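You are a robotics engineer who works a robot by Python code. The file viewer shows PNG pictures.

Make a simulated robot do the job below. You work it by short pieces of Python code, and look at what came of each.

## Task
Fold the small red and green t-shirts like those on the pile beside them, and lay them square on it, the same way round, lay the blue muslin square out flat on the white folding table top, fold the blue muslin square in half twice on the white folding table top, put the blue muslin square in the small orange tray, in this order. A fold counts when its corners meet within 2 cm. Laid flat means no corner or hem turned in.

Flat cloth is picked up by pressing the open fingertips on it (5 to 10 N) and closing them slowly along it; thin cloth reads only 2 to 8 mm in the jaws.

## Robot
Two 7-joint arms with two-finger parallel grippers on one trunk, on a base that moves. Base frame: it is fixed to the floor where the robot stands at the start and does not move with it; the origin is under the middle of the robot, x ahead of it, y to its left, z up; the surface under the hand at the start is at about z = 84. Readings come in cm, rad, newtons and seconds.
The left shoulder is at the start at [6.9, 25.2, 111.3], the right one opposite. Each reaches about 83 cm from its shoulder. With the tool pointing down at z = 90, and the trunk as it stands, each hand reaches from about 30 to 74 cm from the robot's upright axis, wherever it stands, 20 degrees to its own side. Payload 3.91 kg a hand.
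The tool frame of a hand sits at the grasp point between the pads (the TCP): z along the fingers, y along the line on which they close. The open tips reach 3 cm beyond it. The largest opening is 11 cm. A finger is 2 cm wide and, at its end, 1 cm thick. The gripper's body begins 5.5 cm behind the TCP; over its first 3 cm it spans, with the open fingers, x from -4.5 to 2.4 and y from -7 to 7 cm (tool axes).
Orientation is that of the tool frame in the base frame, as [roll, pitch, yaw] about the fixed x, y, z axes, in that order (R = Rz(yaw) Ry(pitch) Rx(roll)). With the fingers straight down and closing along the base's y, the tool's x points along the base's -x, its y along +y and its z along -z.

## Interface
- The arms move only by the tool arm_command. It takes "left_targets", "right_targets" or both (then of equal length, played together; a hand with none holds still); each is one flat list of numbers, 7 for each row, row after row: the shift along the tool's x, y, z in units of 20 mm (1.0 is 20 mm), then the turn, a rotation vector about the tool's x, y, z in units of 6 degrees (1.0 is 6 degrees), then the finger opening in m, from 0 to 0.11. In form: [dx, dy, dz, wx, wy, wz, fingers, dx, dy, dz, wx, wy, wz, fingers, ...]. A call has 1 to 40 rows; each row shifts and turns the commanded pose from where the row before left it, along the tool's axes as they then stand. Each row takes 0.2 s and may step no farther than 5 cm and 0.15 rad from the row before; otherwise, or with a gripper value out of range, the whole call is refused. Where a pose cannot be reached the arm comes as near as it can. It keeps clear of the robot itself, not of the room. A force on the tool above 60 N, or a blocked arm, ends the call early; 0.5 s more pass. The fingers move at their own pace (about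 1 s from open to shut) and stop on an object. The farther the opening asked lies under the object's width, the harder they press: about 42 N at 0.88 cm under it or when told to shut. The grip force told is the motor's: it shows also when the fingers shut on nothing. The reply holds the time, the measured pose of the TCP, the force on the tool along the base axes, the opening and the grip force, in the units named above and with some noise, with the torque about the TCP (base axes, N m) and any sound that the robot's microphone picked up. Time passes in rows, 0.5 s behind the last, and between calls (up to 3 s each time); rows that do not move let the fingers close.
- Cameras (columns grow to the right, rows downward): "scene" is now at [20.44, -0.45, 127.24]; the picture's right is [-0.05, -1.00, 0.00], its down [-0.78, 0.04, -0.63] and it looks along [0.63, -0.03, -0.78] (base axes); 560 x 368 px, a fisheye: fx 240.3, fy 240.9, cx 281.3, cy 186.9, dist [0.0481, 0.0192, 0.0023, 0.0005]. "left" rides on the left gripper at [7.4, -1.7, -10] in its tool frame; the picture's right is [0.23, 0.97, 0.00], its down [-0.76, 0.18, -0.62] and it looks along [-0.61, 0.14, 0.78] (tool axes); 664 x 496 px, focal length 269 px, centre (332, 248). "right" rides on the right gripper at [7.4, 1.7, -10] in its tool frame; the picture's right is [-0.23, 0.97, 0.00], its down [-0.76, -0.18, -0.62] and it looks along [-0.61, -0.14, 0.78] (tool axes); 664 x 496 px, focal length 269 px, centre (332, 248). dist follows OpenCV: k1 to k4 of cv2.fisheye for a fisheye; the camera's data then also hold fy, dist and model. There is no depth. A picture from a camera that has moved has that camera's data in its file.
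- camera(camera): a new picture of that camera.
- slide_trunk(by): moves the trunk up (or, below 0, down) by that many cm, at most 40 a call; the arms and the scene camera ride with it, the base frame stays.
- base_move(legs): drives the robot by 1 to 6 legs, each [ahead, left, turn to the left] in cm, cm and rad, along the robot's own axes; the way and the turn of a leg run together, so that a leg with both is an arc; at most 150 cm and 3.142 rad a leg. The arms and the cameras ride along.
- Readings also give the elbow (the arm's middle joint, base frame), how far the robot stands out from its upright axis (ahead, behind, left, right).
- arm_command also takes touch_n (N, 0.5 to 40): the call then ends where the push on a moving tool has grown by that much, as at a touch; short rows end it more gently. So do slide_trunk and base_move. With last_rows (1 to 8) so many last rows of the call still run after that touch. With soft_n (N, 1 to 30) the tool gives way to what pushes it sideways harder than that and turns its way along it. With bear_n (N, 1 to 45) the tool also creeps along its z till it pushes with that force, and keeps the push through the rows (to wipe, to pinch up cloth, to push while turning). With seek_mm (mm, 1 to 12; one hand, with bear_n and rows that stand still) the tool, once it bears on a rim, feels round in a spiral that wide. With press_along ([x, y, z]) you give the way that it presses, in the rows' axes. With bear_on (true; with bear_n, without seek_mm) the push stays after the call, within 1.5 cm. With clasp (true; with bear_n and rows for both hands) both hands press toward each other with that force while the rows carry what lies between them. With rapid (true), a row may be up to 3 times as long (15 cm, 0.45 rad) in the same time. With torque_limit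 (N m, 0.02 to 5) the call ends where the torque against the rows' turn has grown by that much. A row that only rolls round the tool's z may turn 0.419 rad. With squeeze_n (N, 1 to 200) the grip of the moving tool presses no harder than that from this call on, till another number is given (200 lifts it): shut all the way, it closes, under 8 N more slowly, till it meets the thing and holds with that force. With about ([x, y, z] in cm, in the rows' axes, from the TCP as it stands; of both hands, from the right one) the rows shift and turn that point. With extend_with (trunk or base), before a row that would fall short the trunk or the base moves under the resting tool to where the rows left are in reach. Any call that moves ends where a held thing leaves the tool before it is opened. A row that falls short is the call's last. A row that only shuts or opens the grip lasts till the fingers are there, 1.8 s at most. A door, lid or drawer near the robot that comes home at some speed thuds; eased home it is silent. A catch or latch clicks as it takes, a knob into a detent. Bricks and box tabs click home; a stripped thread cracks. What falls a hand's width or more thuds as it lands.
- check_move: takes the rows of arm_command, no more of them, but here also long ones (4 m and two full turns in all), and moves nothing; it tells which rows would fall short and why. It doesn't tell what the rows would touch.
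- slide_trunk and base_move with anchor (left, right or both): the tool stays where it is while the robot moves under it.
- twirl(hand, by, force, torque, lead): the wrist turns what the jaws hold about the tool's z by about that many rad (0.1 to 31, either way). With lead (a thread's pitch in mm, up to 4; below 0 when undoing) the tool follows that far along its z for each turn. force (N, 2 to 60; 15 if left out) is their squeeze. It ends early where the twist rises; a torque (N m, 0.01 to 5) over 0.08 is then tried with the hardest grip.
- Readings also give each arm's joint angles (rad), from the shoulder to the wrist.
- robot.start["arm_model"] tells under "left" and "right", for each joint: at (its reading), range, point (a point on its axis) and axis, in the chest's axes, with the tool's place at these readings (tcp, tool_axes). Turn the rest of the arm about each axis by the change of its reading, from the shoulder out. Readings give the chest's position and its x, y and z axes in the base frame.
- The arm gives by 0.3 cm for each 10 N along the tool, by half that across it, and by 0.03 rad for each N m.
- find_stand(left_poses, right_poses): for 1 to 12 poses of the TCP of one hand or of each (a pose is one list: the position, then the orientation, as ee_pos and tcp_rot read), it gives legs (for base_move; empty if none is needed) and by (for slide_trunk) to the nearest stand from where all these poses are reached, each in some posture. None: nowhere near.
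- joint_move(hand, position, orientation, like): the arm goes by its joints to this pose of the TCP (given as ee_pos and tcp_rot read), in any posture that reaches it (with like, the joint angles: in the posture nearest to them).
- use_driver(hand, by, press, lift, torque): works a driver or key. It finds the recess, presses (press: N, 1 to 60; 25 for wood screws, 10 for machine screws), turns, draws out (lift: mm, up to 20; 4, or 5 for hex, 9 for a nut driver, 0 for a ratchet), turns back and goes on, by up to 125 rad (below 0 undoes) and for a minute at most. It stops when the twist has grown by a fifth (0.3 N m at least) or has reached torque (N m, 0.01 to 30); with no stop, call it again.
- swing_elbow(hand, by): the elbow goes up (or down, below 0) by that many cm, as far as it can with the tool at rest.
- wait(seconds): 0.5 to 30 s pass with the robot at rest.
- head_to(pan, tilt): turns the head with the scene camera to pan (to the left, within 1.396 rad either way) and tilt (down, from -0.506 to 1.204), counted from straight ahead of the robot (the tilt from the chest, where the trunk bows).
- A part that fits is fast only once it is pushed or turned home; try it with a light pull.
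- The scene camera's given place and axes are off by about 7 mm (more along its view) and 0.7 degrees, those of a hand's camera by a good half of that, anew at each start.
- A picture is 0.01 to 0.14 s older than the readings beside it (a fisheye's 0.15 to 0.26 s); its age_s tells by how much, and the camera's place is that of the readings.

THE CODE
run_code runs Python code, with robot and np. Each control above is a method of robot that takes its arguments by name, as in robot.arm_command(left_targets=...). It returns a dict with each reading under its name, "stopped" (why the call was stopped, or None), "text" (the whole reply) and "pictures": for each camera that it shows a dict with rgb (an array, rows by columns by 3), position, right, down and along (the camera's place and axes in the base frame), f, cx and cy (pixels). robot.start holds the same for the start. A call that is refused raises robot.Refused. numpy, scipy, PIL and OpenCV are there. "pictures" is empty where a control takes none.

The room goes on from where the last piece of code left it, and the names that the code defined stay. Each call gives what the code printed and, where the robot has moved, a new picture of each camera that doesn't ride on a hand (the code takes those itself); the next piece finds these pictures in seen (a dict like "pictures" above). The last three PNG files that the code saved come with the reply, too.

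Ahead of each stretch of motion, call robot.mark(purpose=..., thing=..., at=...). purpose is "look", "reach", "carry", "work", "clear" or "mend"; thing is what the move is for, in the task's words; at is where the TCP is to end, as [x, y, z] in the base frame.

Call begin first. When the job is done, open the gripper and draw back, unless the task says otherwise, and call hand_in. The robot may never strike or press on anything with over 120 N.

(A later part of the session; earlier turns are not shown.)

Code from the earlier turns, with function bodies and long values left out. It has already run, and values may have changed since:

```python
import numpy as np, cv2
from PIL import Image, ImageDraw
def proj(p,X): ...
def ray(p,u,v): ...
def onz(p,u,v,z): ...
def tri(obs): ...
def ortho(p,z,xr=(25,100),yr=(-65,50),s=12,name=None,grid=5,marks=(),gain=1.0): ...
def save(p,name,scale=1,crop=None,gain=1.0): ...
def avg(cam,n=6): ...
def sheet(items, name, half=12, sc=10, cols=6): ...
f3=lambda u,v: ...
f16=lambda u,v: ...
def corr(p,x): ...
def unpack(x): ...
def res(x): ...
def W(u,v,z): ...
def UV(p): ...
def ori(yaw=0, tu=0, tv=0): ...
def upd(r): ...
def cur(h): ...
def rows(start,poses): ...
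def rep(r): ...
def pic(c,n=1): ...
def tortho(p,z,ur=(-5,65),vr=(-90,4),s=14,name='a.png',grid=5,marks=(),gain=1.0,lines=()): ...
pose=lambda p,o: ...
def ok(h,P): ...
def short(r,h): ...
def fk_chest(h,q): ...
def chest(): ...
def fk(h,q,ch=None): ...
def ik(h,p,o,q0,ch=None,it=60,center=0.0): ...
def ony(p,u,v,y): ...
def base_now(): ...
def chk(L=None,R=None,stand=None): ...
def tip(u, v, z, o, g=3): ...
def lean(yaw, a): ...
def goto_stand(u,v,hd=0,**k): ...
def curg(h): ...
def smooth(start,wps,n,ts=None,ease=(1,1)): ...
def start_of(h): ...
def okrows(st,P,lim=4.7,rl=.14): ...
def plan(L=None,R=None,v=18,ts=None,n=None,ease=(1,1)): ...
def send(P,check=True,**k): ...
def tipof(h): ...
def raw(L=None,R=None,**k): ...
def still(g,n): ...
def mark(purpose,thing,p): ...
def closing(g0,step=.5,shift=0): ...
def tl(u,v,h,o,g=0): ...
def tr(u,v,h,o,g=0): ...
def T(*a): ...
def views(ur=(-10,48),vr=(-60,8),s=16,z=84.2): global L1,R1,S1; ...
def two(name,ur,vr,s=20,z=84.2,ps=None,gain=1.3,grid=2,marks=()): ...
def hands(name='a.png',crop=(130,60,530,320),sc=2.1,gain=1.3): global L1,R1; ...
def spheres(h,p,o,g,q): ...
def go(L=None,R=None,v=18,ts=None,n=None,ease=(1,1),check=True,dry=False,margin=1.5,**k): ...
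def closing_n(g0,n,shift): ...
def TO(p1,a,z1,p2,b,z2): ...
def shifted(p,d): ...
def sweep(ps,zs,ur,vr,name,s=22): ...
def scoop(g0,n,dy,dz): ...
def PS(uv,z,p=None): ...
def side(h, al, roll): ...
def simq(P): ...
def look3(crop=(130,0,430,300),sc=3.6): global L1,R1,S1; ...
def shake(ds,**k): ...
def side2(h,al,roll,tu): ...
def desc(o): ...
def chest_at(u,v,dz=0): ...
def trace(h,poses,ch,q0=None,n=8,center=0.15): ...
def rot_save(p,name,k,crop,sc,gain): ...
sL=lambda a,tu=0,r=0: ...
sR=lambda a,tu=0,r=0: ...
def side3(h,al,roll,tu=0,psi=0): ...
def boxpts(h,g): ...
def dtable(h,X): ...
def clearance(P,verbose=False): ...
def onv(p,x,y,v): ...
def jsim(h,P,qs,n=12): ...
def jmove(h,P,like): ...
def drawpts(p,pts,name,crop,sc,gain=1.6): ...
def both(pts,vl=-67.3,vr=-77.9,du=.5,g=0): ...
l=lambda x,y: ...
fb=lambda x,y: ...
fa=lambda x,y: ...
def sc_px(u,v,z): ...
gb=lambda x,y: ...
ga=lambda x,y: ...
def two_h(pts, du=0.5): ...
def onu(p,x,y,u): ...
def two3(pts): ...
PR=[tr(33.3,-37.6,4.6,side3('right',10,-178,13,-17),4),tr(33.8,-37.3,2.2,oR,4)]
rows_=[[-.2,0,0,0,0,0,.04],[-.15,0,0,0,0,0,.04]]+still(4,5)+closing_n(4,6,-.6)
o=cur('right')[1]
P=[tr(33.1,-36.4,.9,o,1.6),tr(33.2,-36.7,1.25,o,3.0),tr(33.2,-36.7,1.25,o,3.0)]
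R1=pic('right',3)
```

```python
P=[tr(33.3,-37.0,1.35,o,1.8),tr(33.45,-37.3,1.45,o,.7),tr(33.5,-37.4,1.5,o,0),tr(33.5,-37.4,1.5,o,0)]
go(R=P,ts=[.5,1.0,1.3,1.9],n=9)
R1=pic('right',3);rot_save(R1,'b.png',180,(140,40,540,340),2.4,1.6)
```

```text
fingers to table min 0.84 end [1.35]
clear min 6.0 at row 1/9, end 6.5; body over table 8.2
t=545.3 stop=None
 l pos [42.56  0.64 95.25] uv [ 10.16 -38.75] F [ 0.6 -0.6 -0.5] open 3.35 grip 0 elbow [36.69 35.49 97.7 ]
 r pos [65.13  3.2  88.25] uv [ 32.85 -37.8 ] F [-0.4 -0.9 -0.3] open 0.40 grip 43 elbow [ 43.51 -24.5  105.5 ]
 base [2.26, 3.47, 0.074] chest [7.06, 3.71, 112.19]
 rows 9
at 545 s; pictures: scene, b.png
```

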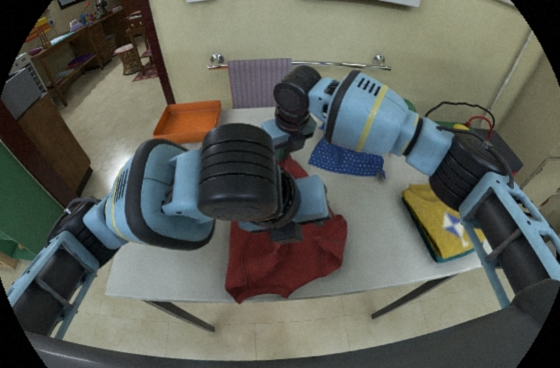

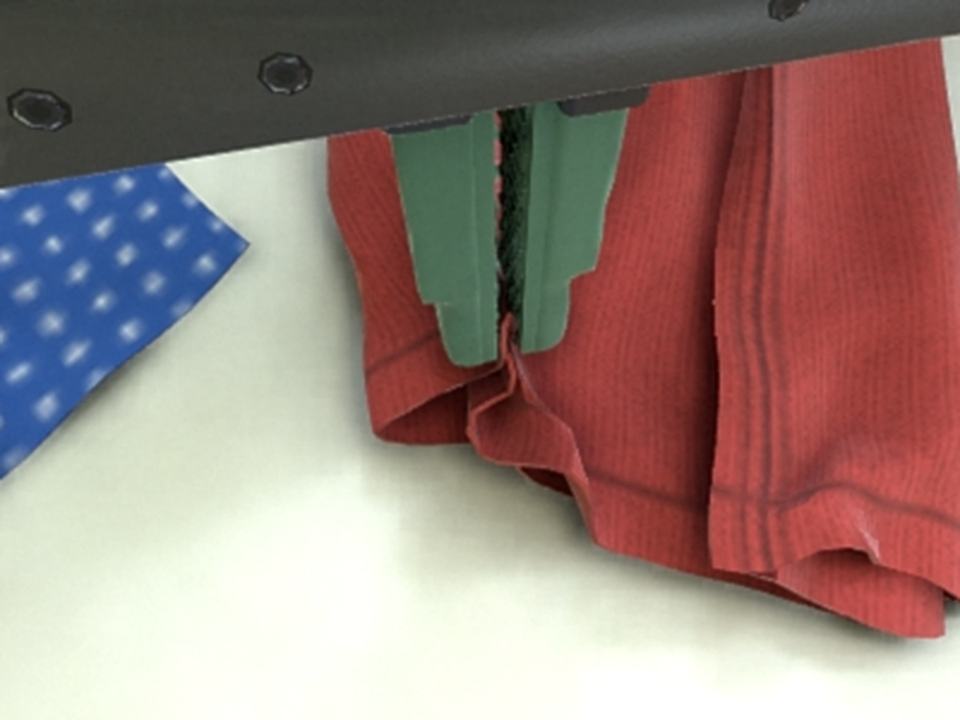

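```python
oL=side3('left',1,-178,20,-20)
PL=[tl(11.0,-42.8,4.6,side3('left',10,-178,19,-12),3.6),tl(11.15,-43.6,2.2,oL,3.6)]
PR=[tr(33.8,-37.9,2.6,side3('right',14,-178,12,-20),0),tr(34.0,-38.3,3.2,side3('right',26,-178,10,-10),0)]
mark('reach','small red t-shirt: right cuff',PL[-1])
go(L=PL,R=PR,ts=[.9,1.8],n=8)
L1=pic('left',3);R1=pic('right',3)
a=np.hstack([np.rot90(L1['rgb'][40:340,140:540],2),np.rot90(R1['rgb'][40:340,140:540],2)]);Image.fromarray(np.clip(a*1.6,0,255).astype(np.uint8)).resize((1760,660),Image.LANCZOS).save('a.png')
```

```text
fingers to table min 1.50 end [1.88 2.7 ]
clear min 5.9 at row 4/8, end 6.4; body over table 7.0
t=547.4 stop=None
 l pos [42.88 -3.77 89.47] uv [ 10.16 -43.17] F [ 0.1 -0.7 -0.4] open 3.65 grip 0 elbow [ 38.49  28.2  100.3 ]
 r pos [66.21  1.32 89.63] uv [ 33.79 -39.75] F [-0.2 -0.6 -0.4] open 0.38 grip 42 elbow [ 42.39 -27.79 102.89]
 base [2.26, 3.47, 0.074] chest [7.06, 3.71, 112.19]
 rows 8
at 548 s; pictures: scene, a.png
```

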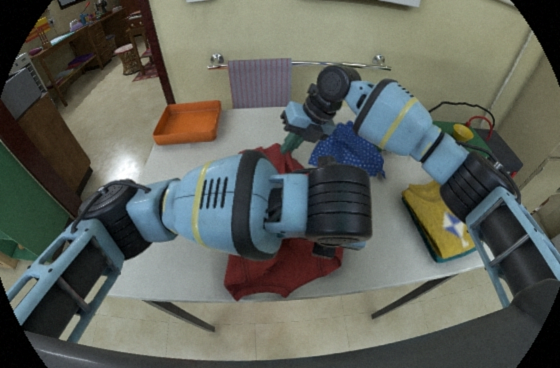

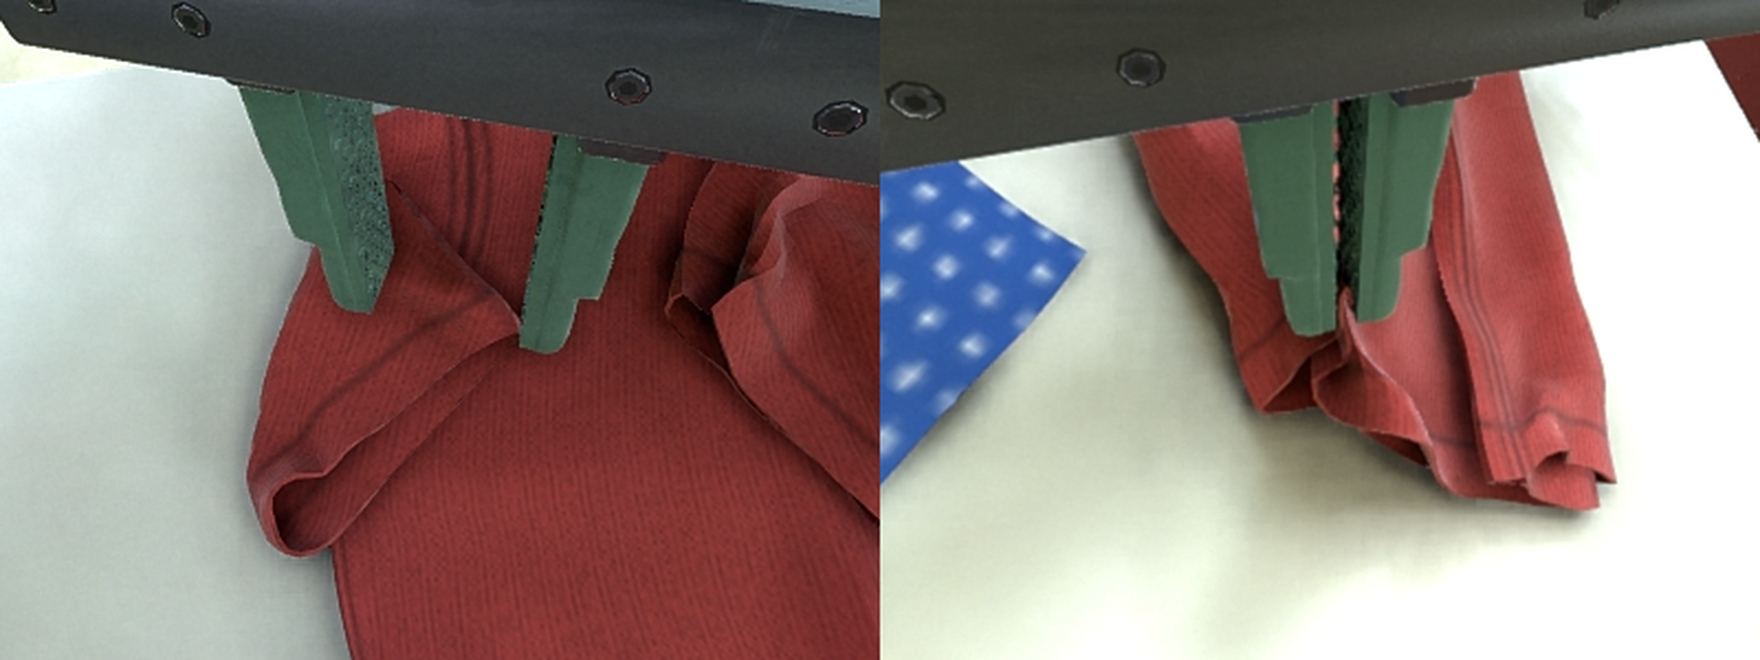

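```python
PL=[tl(11.2,-44.4,2.3,oL,2.9)];PR=[tr(34.7,-35.9,1.5,side3('right',22,-178,10,-8),0)]
go(L=PL,R=PR,v=5)
r=raw(L=still(2.9,6)+closing_n(2.9,5,.2),bear_n=5)
L1=pic('left',3);R1=pic('right',3)
a=np.hstack([np.rot90(L1['rgb'][40:340,140:540],2),np.rot90(R1['rgb'][40:340,140:540],2)]);Image.fromarray(np.clip(a*1.6,0,255).astype(np.uint8)).resize((1760,660),Image.LANCZOS).save('a.png')
```

```text
fingers to table min 1.06 end [1.99 1.06]
clear min 2.9 at row 5/5, end 2.9; body over table 6.0
t=548.9 stop=None
 l pos [43.04 -4.61 89.68] uv [ 10.26 -44.02] F [ 0.3 -0.7 -0.2] open 2.95 grip 0 elbow [ 38.51  27.58 100.41]
 r pos [66.63  4.08 88.11] uv [ 34.41 -37.03] F [-0.6 -1.2 -0.3] open 0.38 grip 42 elbow [ 42.91 -24.92 103.1 ]
 base [2.26, 3.47, 0.074] chest [7.05, 3.7, 112.19]
 rows 5
t=552.7 stop=None
 l pos [43.65 -5.14 87.71] uv [ 10.83 -44.59] F [0.1 0.  4.8] open 0.17 grip 42 elbow [38.21 27.39 99.59]
 r pos [66.59  4.08 88.11] uv [ 34.37 -37.02] F [-0.1 -1.3 -0.3] open 0.38 grip 42 elbow [ 42.91 -24.92 103.1 ]
 base [2.27, 3.47, 0.074] chest [7.03, 3.72, 112.19]
 tips [ 11.77 -45.01  84.89] [ 34.7  -35.84  85.37]
at 553 s; pictures: scene, a.png
```

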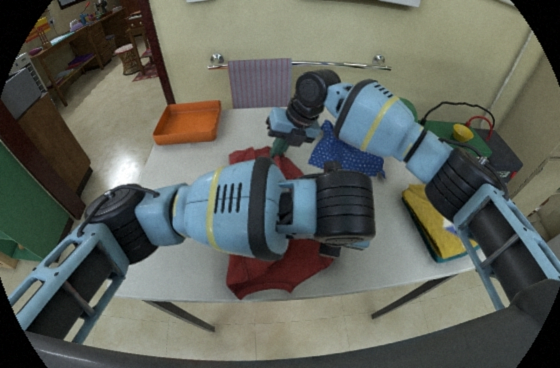

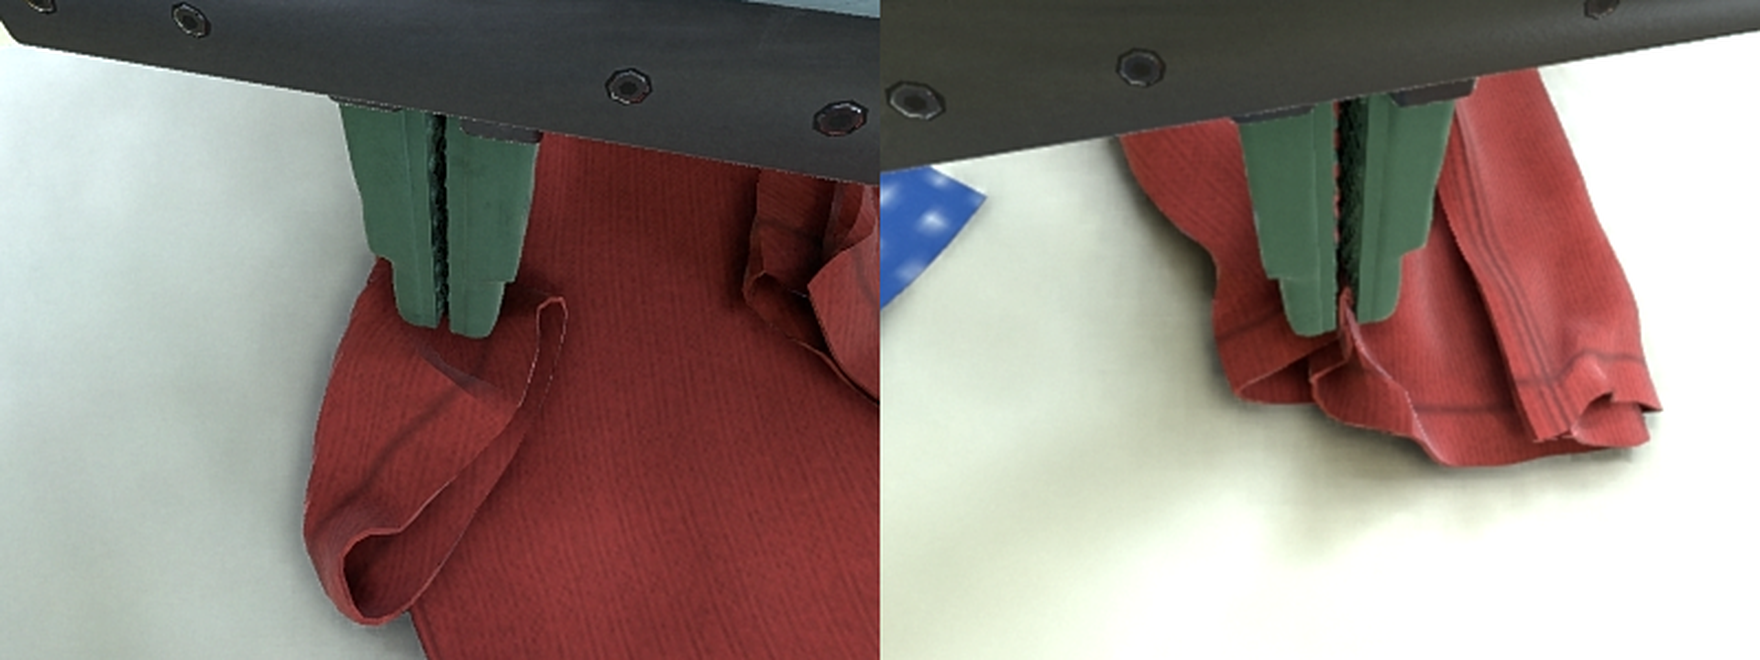

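```python
PL=[tl(11.6,-44.2,4,side3('left',8,-178,20,-16),0),tl(11.2,-41.5,8.5,side3('left',18,-178,18,-10),0)]
mark('work','small red t-shirt: fold the right side in',tl(11.7,-30.8,3,oL))
go(L=PL,v=9,ease=(1,0))
L1=pic('left',3);R1=pic('right',3);S1=pic('scene',2)
a=np.hstack([np.rot90(L1['rgb'][0:340,120:560],2),np.rot90(R1['rgb'][0:340,120:560],2)]);Image.fromarray(np.clip(a*1.6,0,255).astype(np.uint8)).resize((1760,680),Image.LANCZOS).save('a.png')
```

```text
fingers to table min 0.64 end [8.]
clear min 2.5 at row 1/7, end 8.4; body over table 7.1
t=554.7 stop=None
 l pos [43.05 -0.99 95.48] uv [ 10.53 -40.41] F [ 0.4 -0.8 -0.7] open 0.17 grip 42 elbow [37.99 33.5  99.7 ]
 r pos [66.61  4.04 88.1 ] uv [ 34.39 -37.06] F [-0.4 -1.2 -0.3] open 0.38 grip 42 elbow [ 42.91 -24.92 103.1 ]
 base [2.26, 3.46, 0.074] chest [7.06, 3.68, 112.19]
 rows 7
at 555 s; pictures: scene, a.png
```

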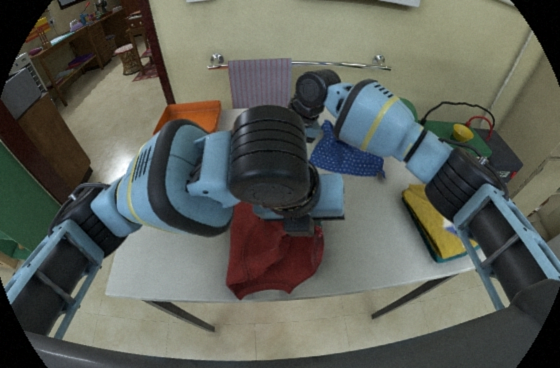

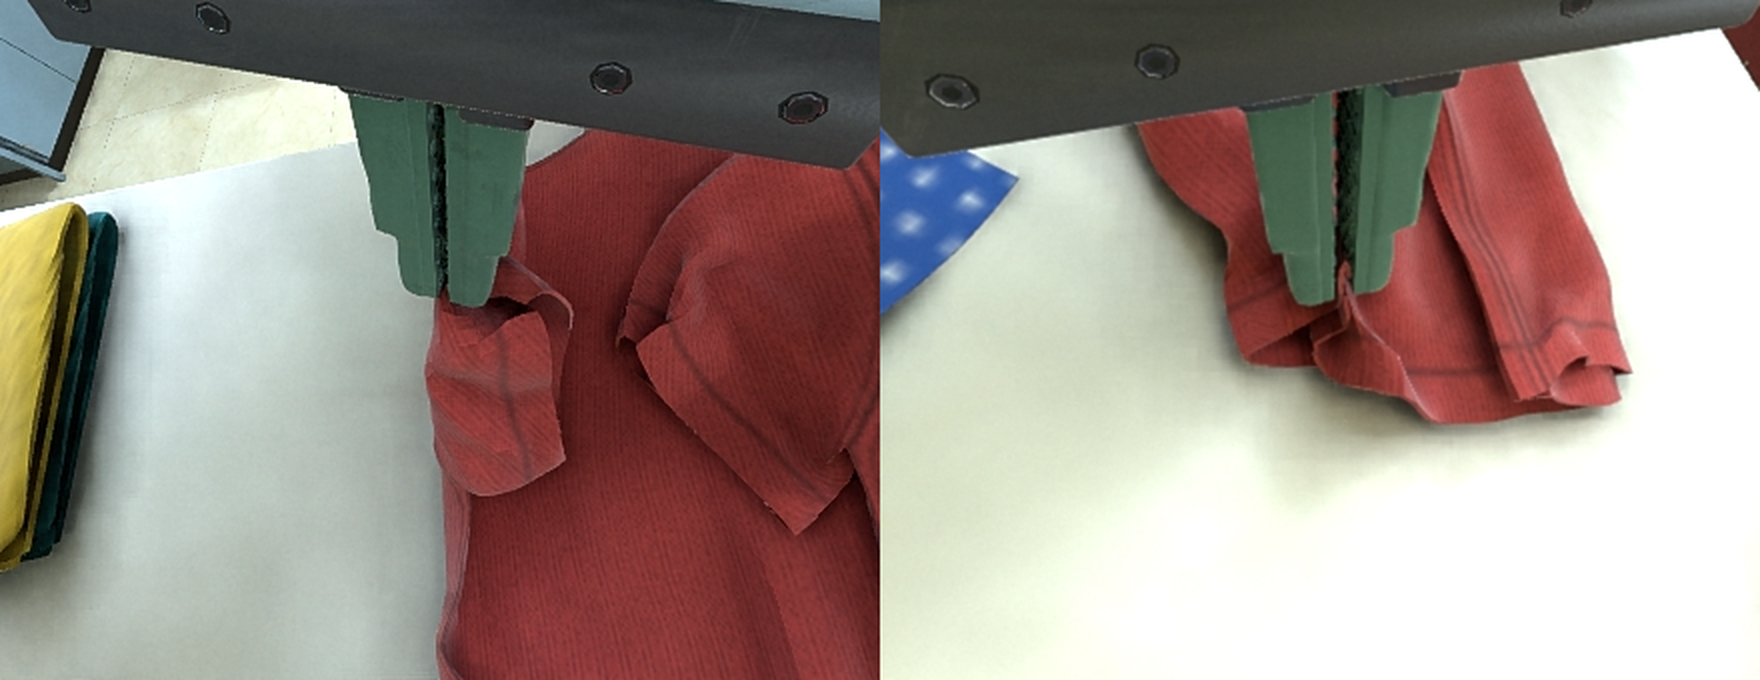

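```python
PL=[tl(11.1,-37.6,9.8,side3('left',26,-178,15,-6),0),tl(11.2,-33,8,side3('left',36,-178,12,-3),0),tl(11.4,-30.6,4.6,side3('left',42,-178,8,0),0)]
go(L=PL,v=8,ease=(0,1))
L1=pic('left',3);R1=pic('right',3);S1=pic('scene',3)
a=np.hstack([np.rot90(L1['rgb'][0:340,120:560],2),np.rot90(R1['rgb'][0:340,120:560],2)]);Image.fromarray(np.clip(a*1.6,0,255).astype(np.uint8)).resize((1760,680),Image.LANCZOS).save('a.png')
tortho(S1,85,name='d.png',ur=(-6,42),vr=(-56,-8),s=18,gain=1.5,grid=2)
```

```text
fingers to table min 3.92 end [3.92]
clear min 9.7 at row 1/11, end 15.0; body over table 5.7
t=557.3 stop=None
 l pos [42.75 10.82 91.38] uv [ 11.07 -28.61] F [ 0.8 -0.9 -0.2] open 0.17 grip 42 elbow [26.91 48.2  92.71]
 r pos [66.61  4.06 88.11] uv [ 34.39 -37.04] F [-0.2 -1.1 -0.3] open 0.38 grip 42 elbow [ 42.91 -24.92 103.1 ]
 base [2.26, 3.47, 0.074] chest [7.05, 3.71, 112.19]
 rows 11
at 557 s; pictures: scene, a.png, d.png
```

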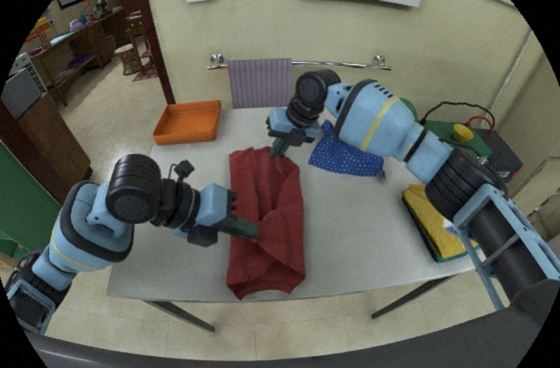

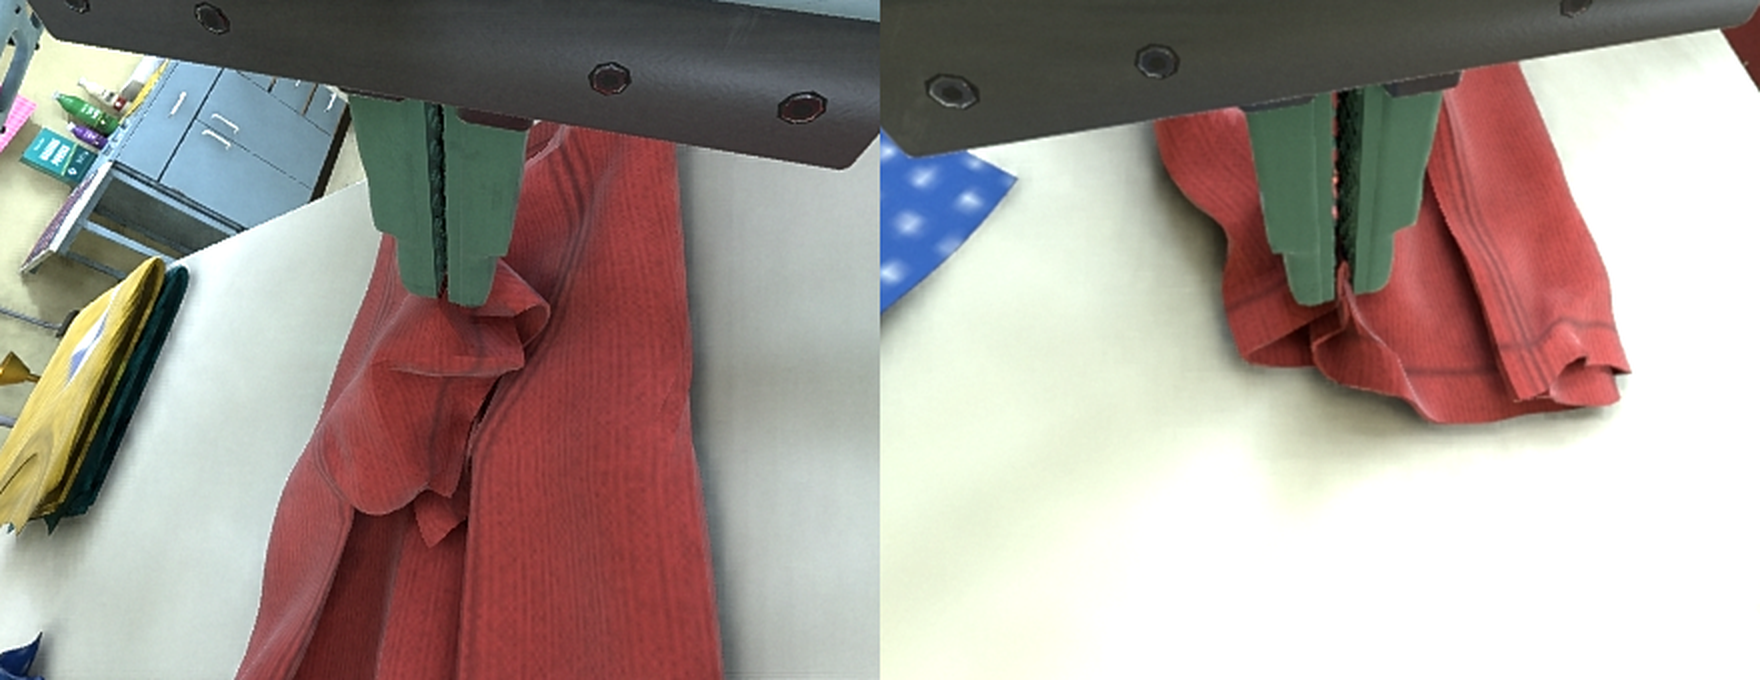

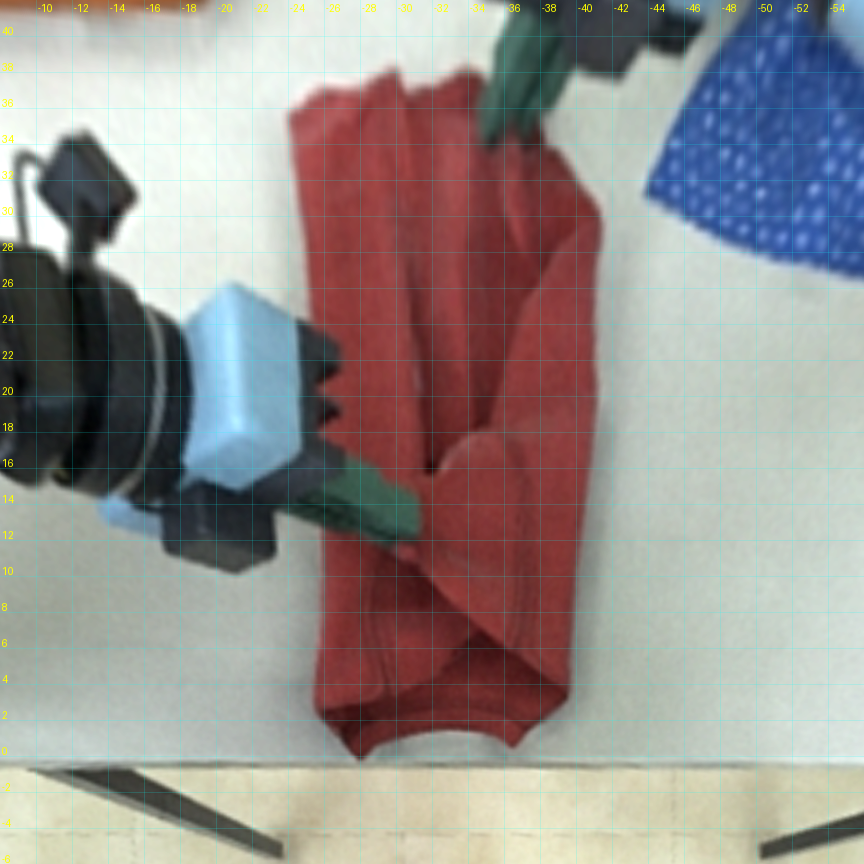

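```python
oL=side3('left',42,-178,8,0);oR=side3('right',14,-178,10,-4)
PL=[tl(11.4,-29.7,2.6,oL,0),tl(11.4,-29.7,2.9,oL,1.8),tl(11.2,-28.6,5,oL,2.2),tl(10,-26,8,sL(40,4,-178),2.2)]
PR=[tr(35.2,-36.6,1.2,oR,0),tr(35.2,-37.1,1.3,oR,3.0),tr(35.6,-37.5,3.2,oR,3.6),tr(35.6,-37.5,6,oR,3.8)]
mark('clear','small red t-shirt: let go of the right side',PL[-1])
go(L=PL,R=PR,ts=[.8,1.7,2.4,3.1],n=15)
L1=pic('left',3);R1=pic('right',3);S1=pic('scene',3)
a=np.hstack([np.rot90(L1['rgb'][0:340,120:560],2),np.rot90(R1['rgb'][0:340,120:560],2)]);Image.fromarray(np.clip(a*1.6,0,255).astype(np.uint8)).resize((1760,680),Image.LANCZOS).save('a.png')
tortho(S1,85,name='d.png',ur=(-6,42),vr=(-56,-8),s=18,gain=1.5,grid=2)
```

```text
fingers to table min 0.63 end [6.7  5.23]
clear min 14.9 at row 1/15, end 19.0; body over table 3.8
t=560.8 stop=None
 l pos [41.18 15.25 94.69] uv [  9.82 -24.08] F [ 0.4 -0.7 -0.6] open 2.05 grip 0 elbow [25.79 51.52 95.31]
 r pos [67.48  2.94 92.63] uv [ 35.18 -38.22] F [-0.5 -1.  -0.4] open 3.90 grip 0 elbow [ 43.71 -23.9  106.4 ]
 base [2.26, 3.47, 0.074] chest [7.06, 3.71, 112.19]
 rows 15
at 561 s; pictures: scene, a.png, d.png
```

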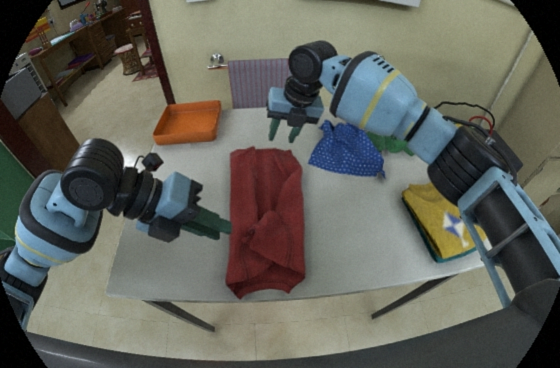

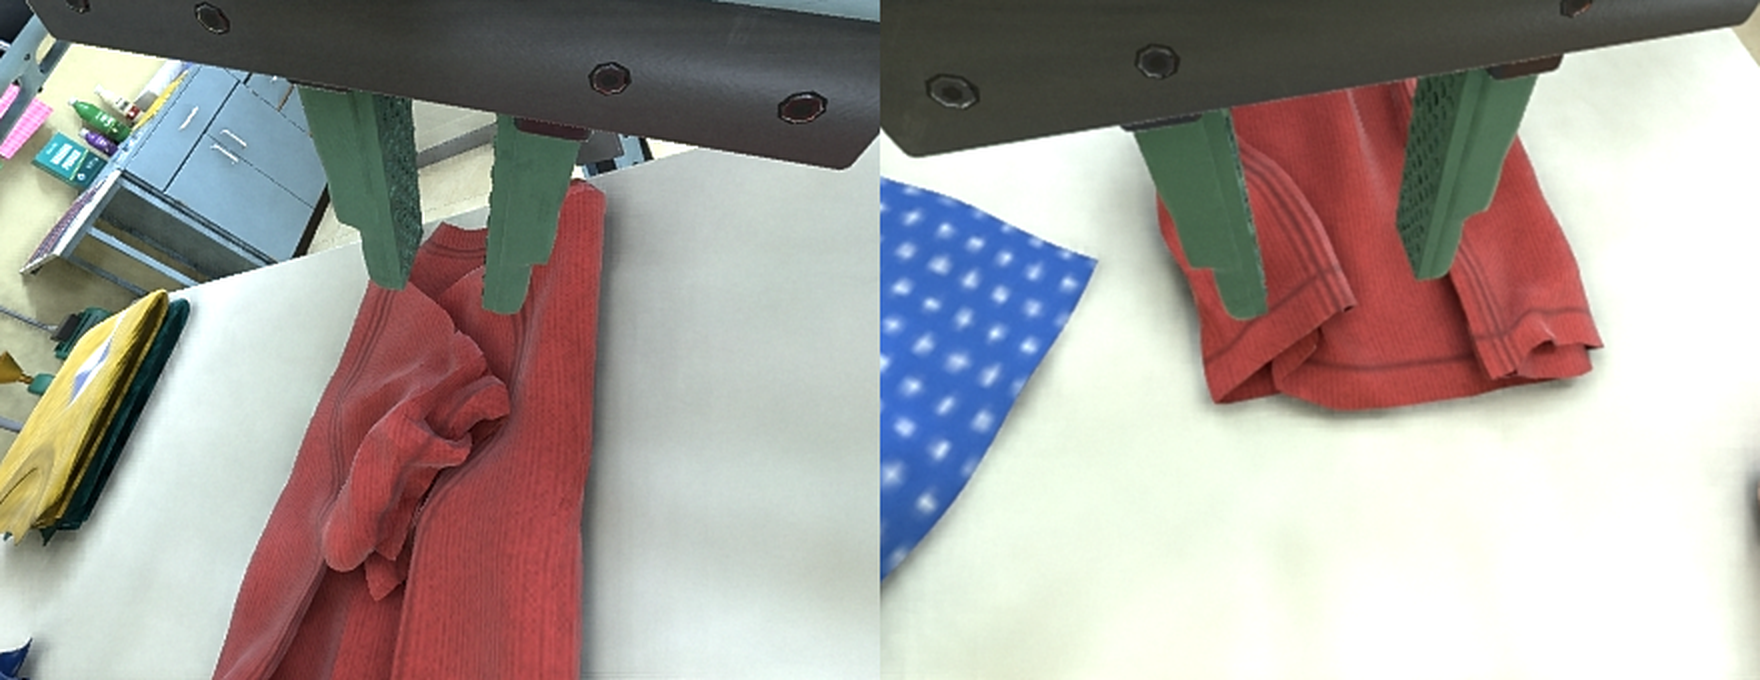

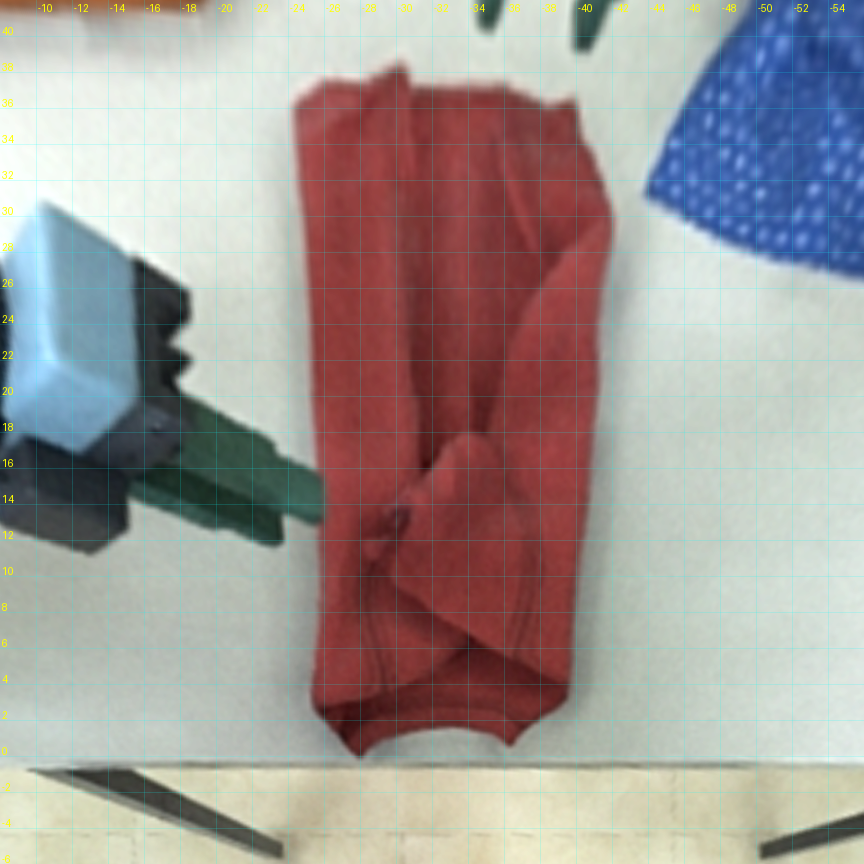

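```python
rot_save(L1,'a.png',180,(230,20,450,270),4.4,1.8)
sweep((R1,S1),(85,86.2),(24,42),(-46,-22),'b.png',s=26)
sweep((L1,S1),(86,87.5),(2,22),(-44,-22),'d.png',s=24)
```

```text
at 561 s; pictures: a.png, b.png, d.png
```

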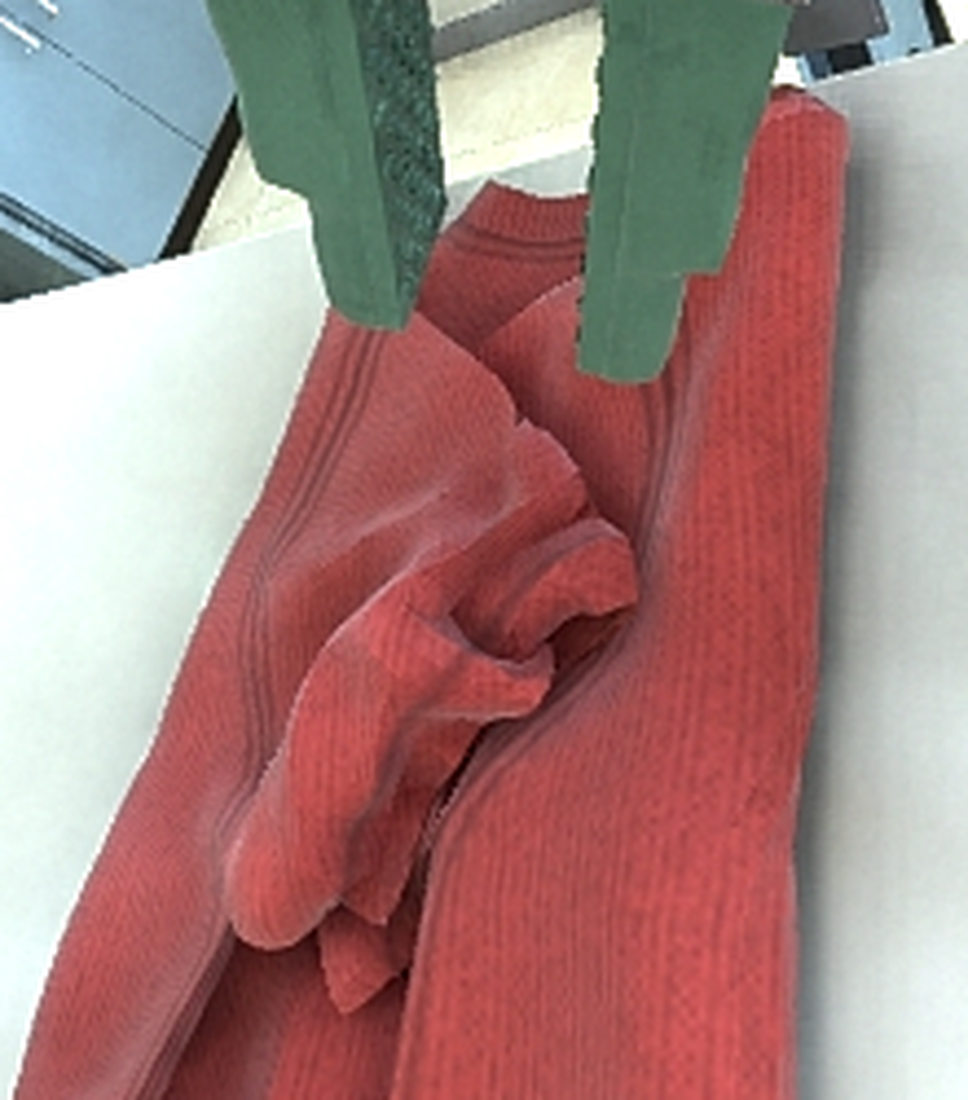

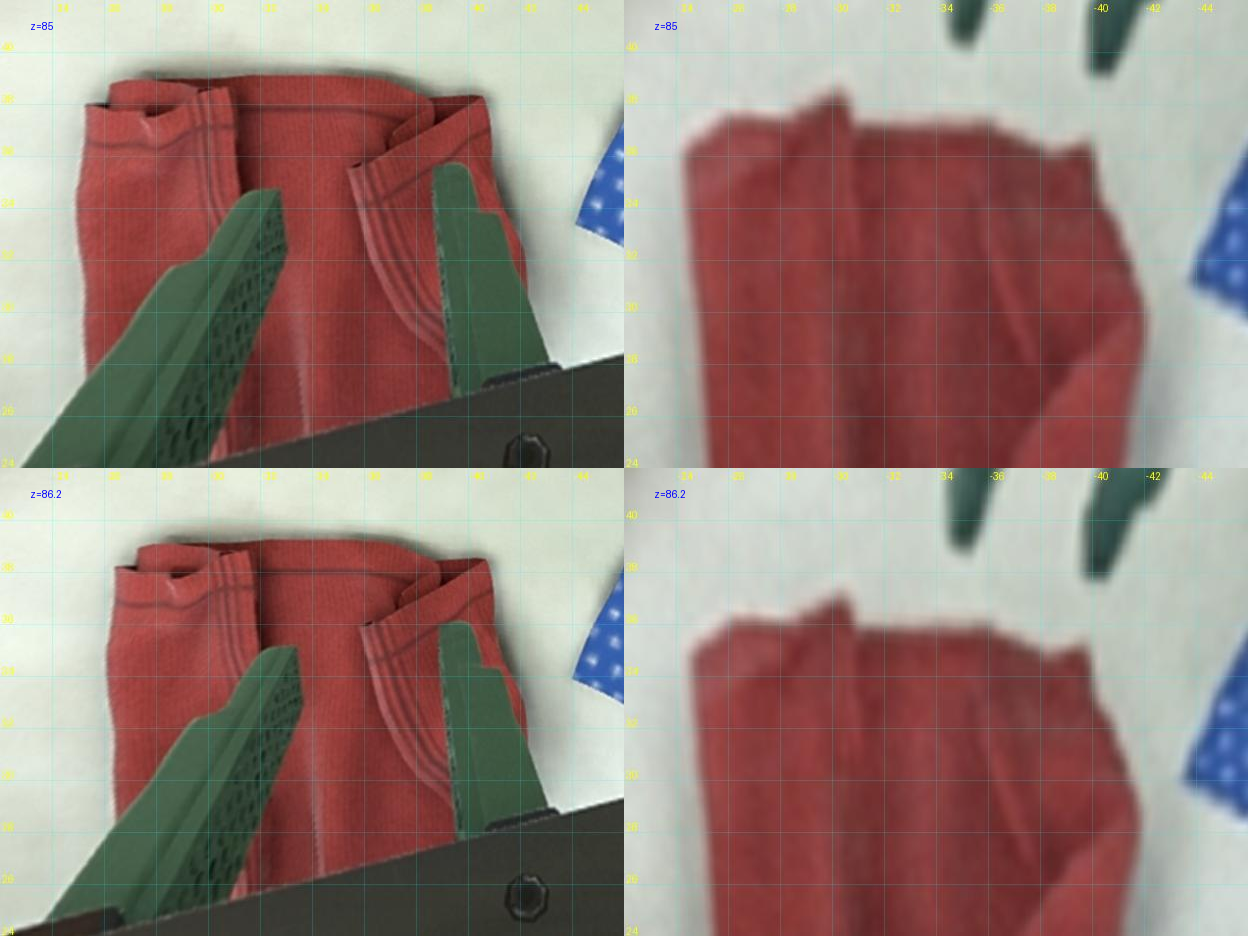

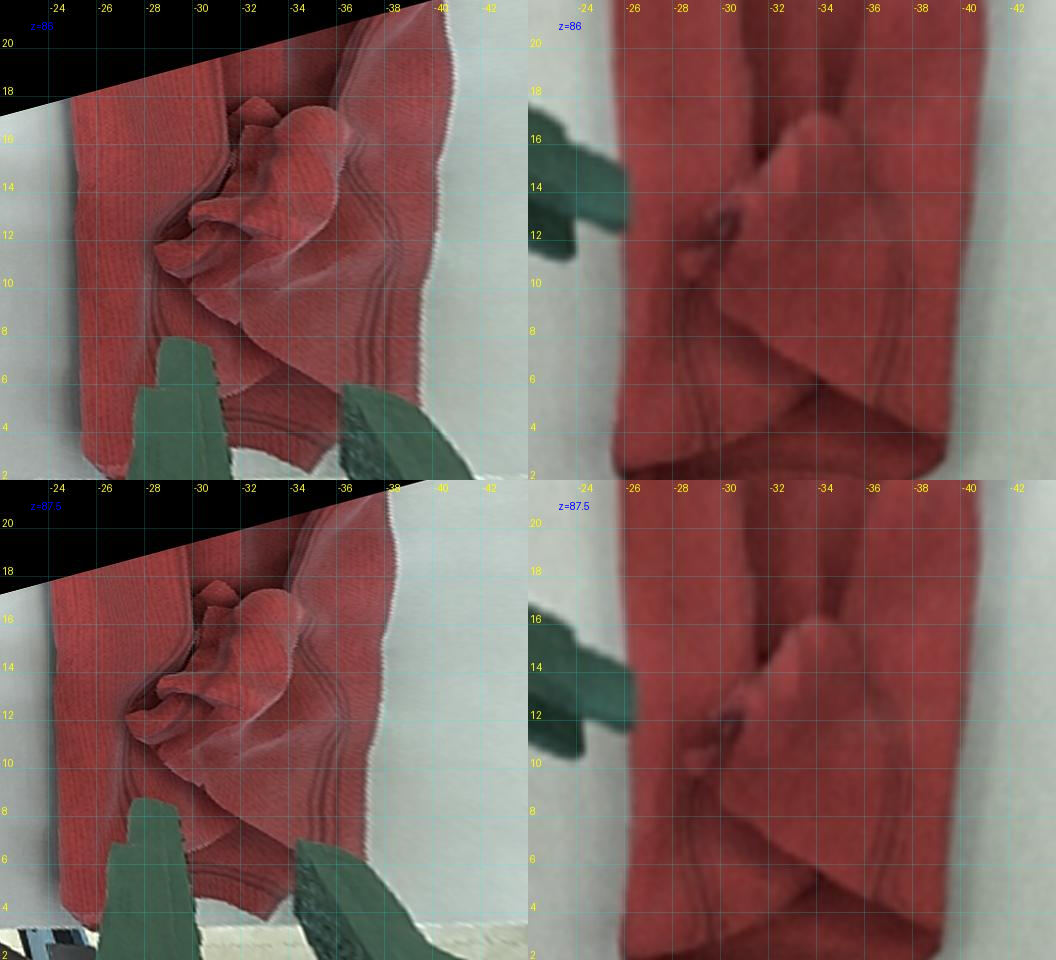

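```python
oR=side3('right',0,-178,12,-12)
P=[tr(34.6,-37.7,2.0,oR,2.4)]
mark('work','small red t-shirt: draw the right hem corner level with the hem',tr(37.6,-36.7,1.5,oR))
go(R=P,v=6)
r=raw(R=still(2.4,5)+closing_n(2.4,4,.2)+still(0,2),bear_n=4)
R1=pic('right',3);rot_save(R1,'b.png',180,(140,40,540,340),2.4,1.6)
```

```text
fingers to table min 1.88 end [1.88]
clear min 16.7 at row 5/5, end 16.7; body over table 9.4
t=562.4 stop=None
 l pos [41.19 15.26 94.69] uv [  9.83 -24.07] F [ 0.6 -0.5 -0.6] open 2.05 grip 0 elbow [25.79 51.52 95.31]
 r pos [66.27  3.25 88.75] uv [ 33.99 -37.83] F [-0.2 -0.9 -0.1] open 2.30 grip 0 elbow [ 43.69 -22.19 105.89]
 base [2.26, 3.47, 0.074] chest [7.06, 3.71, 112.19]
 rows 5
t=565.8 stop=None
 l pos [41.14 15.26 94.71] uv [  9.78 -24.06] F [ 0.5 -0.5 -0.5] open 2.05 grip 0 elbow [25.79 51.52 95.31]
 r pos [66.61  3.18 87.3 ] uv [ 34.33 -37.92] F [-0.5 -0.9  4.1] open 0.20 grip 42 elbow [ 43.59 -22.   105.2 ]
 base [2.26, 3.47, 0.074] chest [7.02, 3.71, 112.19]
 tips [  9.95 -26.    92.42] [ 34.93 -37.79  84.37]
at 566 s; pictures: scene, b.png
```

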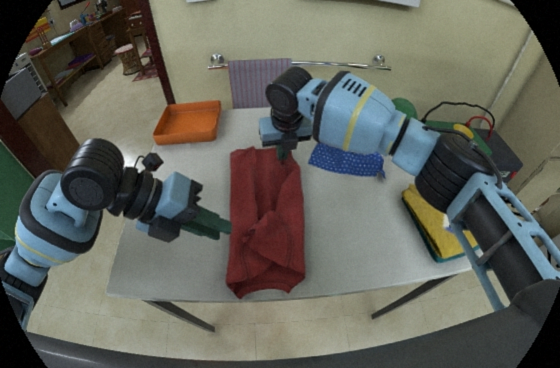

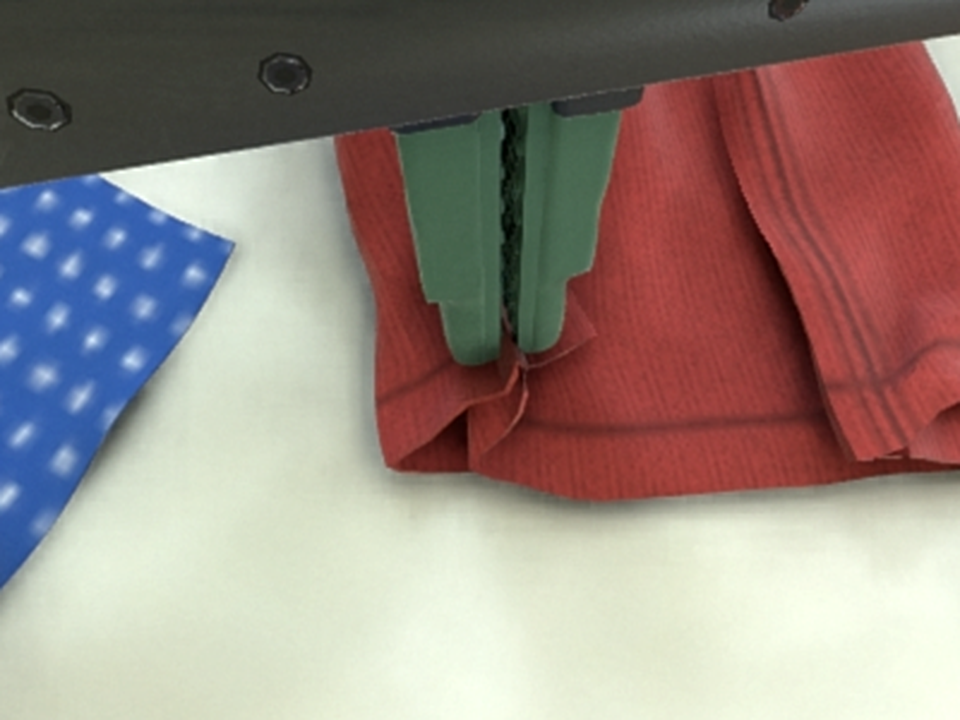

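```python
P=[tr(35.5,-37.7,2.4,side3('right',3,-178,12,-6),0),tr(37.5,-37.5,2.2,side3('right',6,-178,14,6),0),tr(37.8,-37.4,1.3,side3('right',8,-178,14,10),0)]
go(R=P,v=4)
R1=pic('right',3);rot_save(R1,'b.png',180,(140,40,540,340),2.4,1.6)
S1=pic('scene',3);tortho(S1,85,name='d.png',ur=(-6,42),vr=(-56,-8),s=18,gain=1.5,grid=2)
```

```text
fingers to table min 0.79 end [1.02]
clear min 17.1 at row 1/11, end 18.9; body over table 7.5
t=568.5 stop=None
 l pos [41.18 15.25 94.7 ] uv [  9.82 -24.08] F [ 0.4 -0.7 -0.6] open 2.05 grip 0 elbow [25.79 51.52 95.31]
 r pos [69.33  3.48 87.81] uv [ 37.06 -37.82] F [-0.5 -1.  -0.1] open 0.20 grip 42 elbow [ 43.52 -21.22 104.7 ]
 base [2.26, 3.47, 0.074] chest [7.07, 3.7, 112.19]
 rows 11
at 568 s; pictures: scene, b.png, d.png
```

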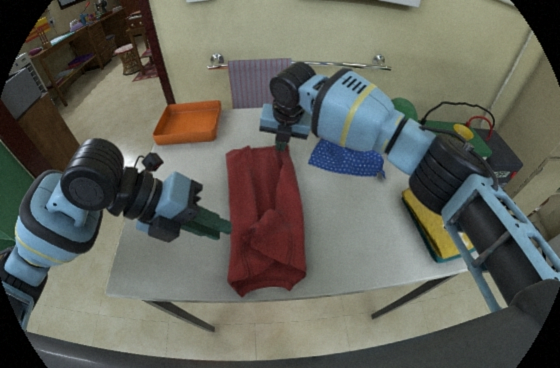

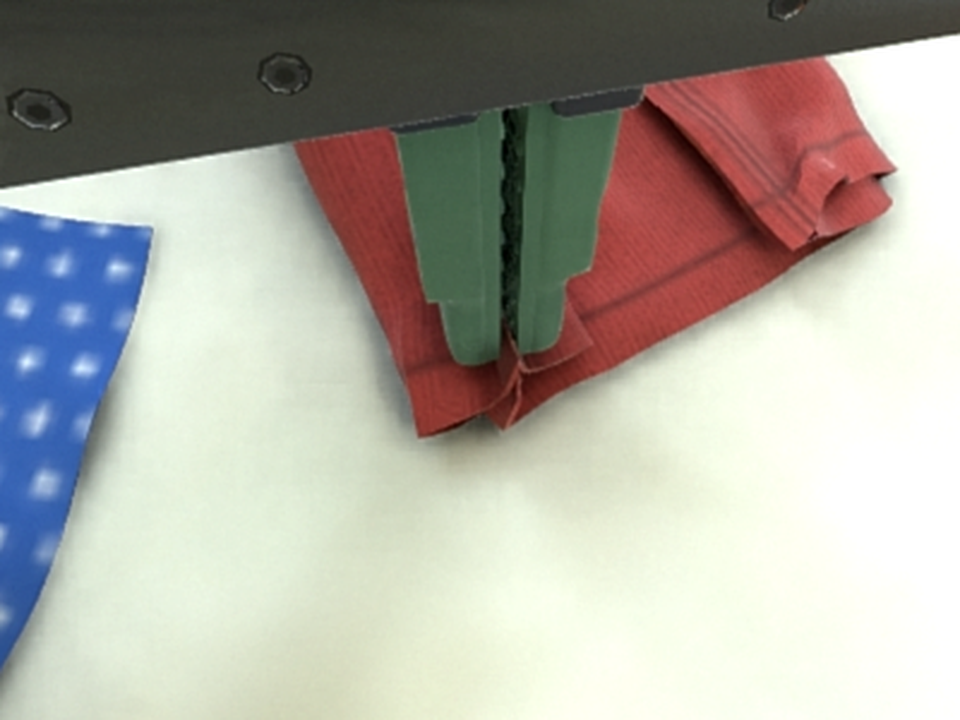

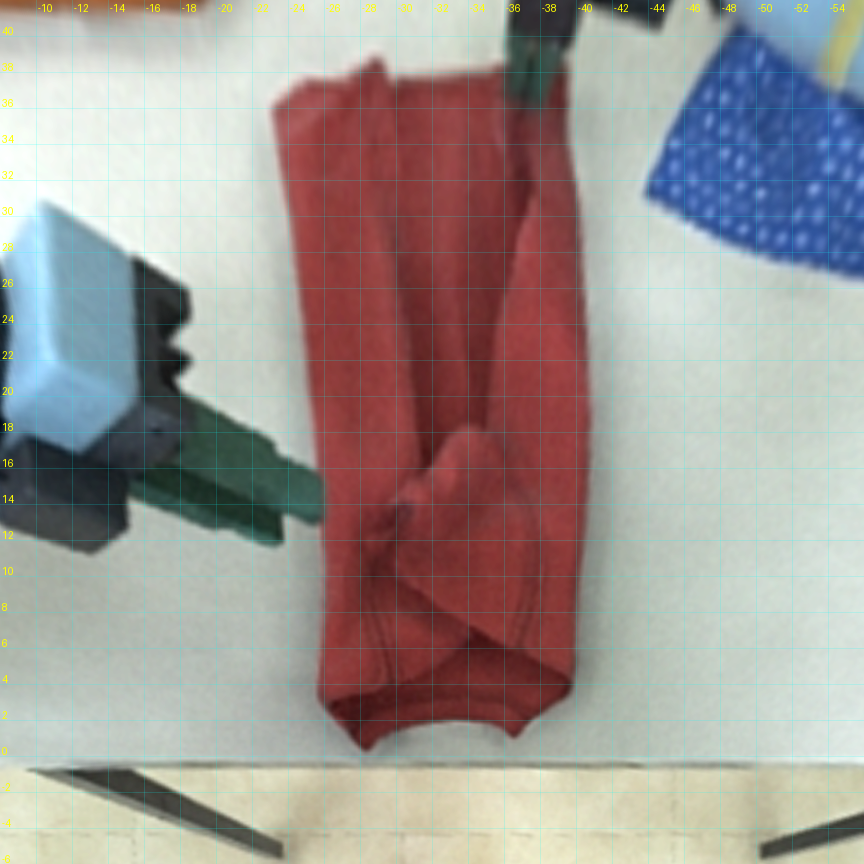

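```python
oR=side3('right',8,-178,14,10)
PR=[tr(37.8,-36.7,1.2,oR,1.8),tr(37.8,-36.4,3.5,oR,2.2),tr(28,-38,7.5,sR(20,8,-178),1.2),tr(13,-38,6.5,sR(30,0,-178),0),tr(8.2,-37.7,2.8,sR(32,0,-178),0)]
PL=[tl(10,-26,8,sL(40,4,-178),2.0),tl(10,-26,8,sL(40,4,-178),1.5),tl(9.7,-26.3,7.3,sL(38,3,-178),.8),tl(9,-27.2,5,sL(34,0,-178),0),tl(8.5,-27.8,2.8,sL(32,0,-178),0)]
mark('reach','small red t-shirt: its shoulders, to slide it to the edge',PR[-1])
go(L=PL,R=PR,ts=[.7,1.4,2.4,3.5,4.5])
L1=pic('left',3);R1=pic('right',3);S1=pic('scene',3)
a=np.hstack([np.rot90(L1['rgb'][0:340,120:560],2),np.rot90(R1['rgb'][0:340,120:560],2)]);Image.fromarray(np.clip(a*1.6,0,255).astype(np.uint8)).resize((1760,680),Image.LANCZOS).save('a.png')
tortho(S1,85,name='d.png',ur=(-6,42),vr=(-56,-8),s=18,gain=1.5,grid=2)
```

```text
fingers to table min 0.79 end [2.35 2.35]
clear min 7.2 at row 22/22, end 7.2; body over table 6.4
t=573.1 stop=None
 l pos [40.02 13.05 89.85] uv [  8.5  -26.19] F [ 0.5 -0.5 -0.3] open 0.00 grip 33 elbow [27.49 48.9  94.12]
 r pos [40.6   0.01 89.04] uv [  8.16 -39.24] F [-0.1 -1.  -0.3] open 0.00 grip 32 elbow [ 35.39 -39.3   97.69]
 base [2.26, 3.47, 0.074] chest [7.06, 3.69, 112.19]
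 rows 22
at 573 s; pictures: scene, a.png, d.png
```

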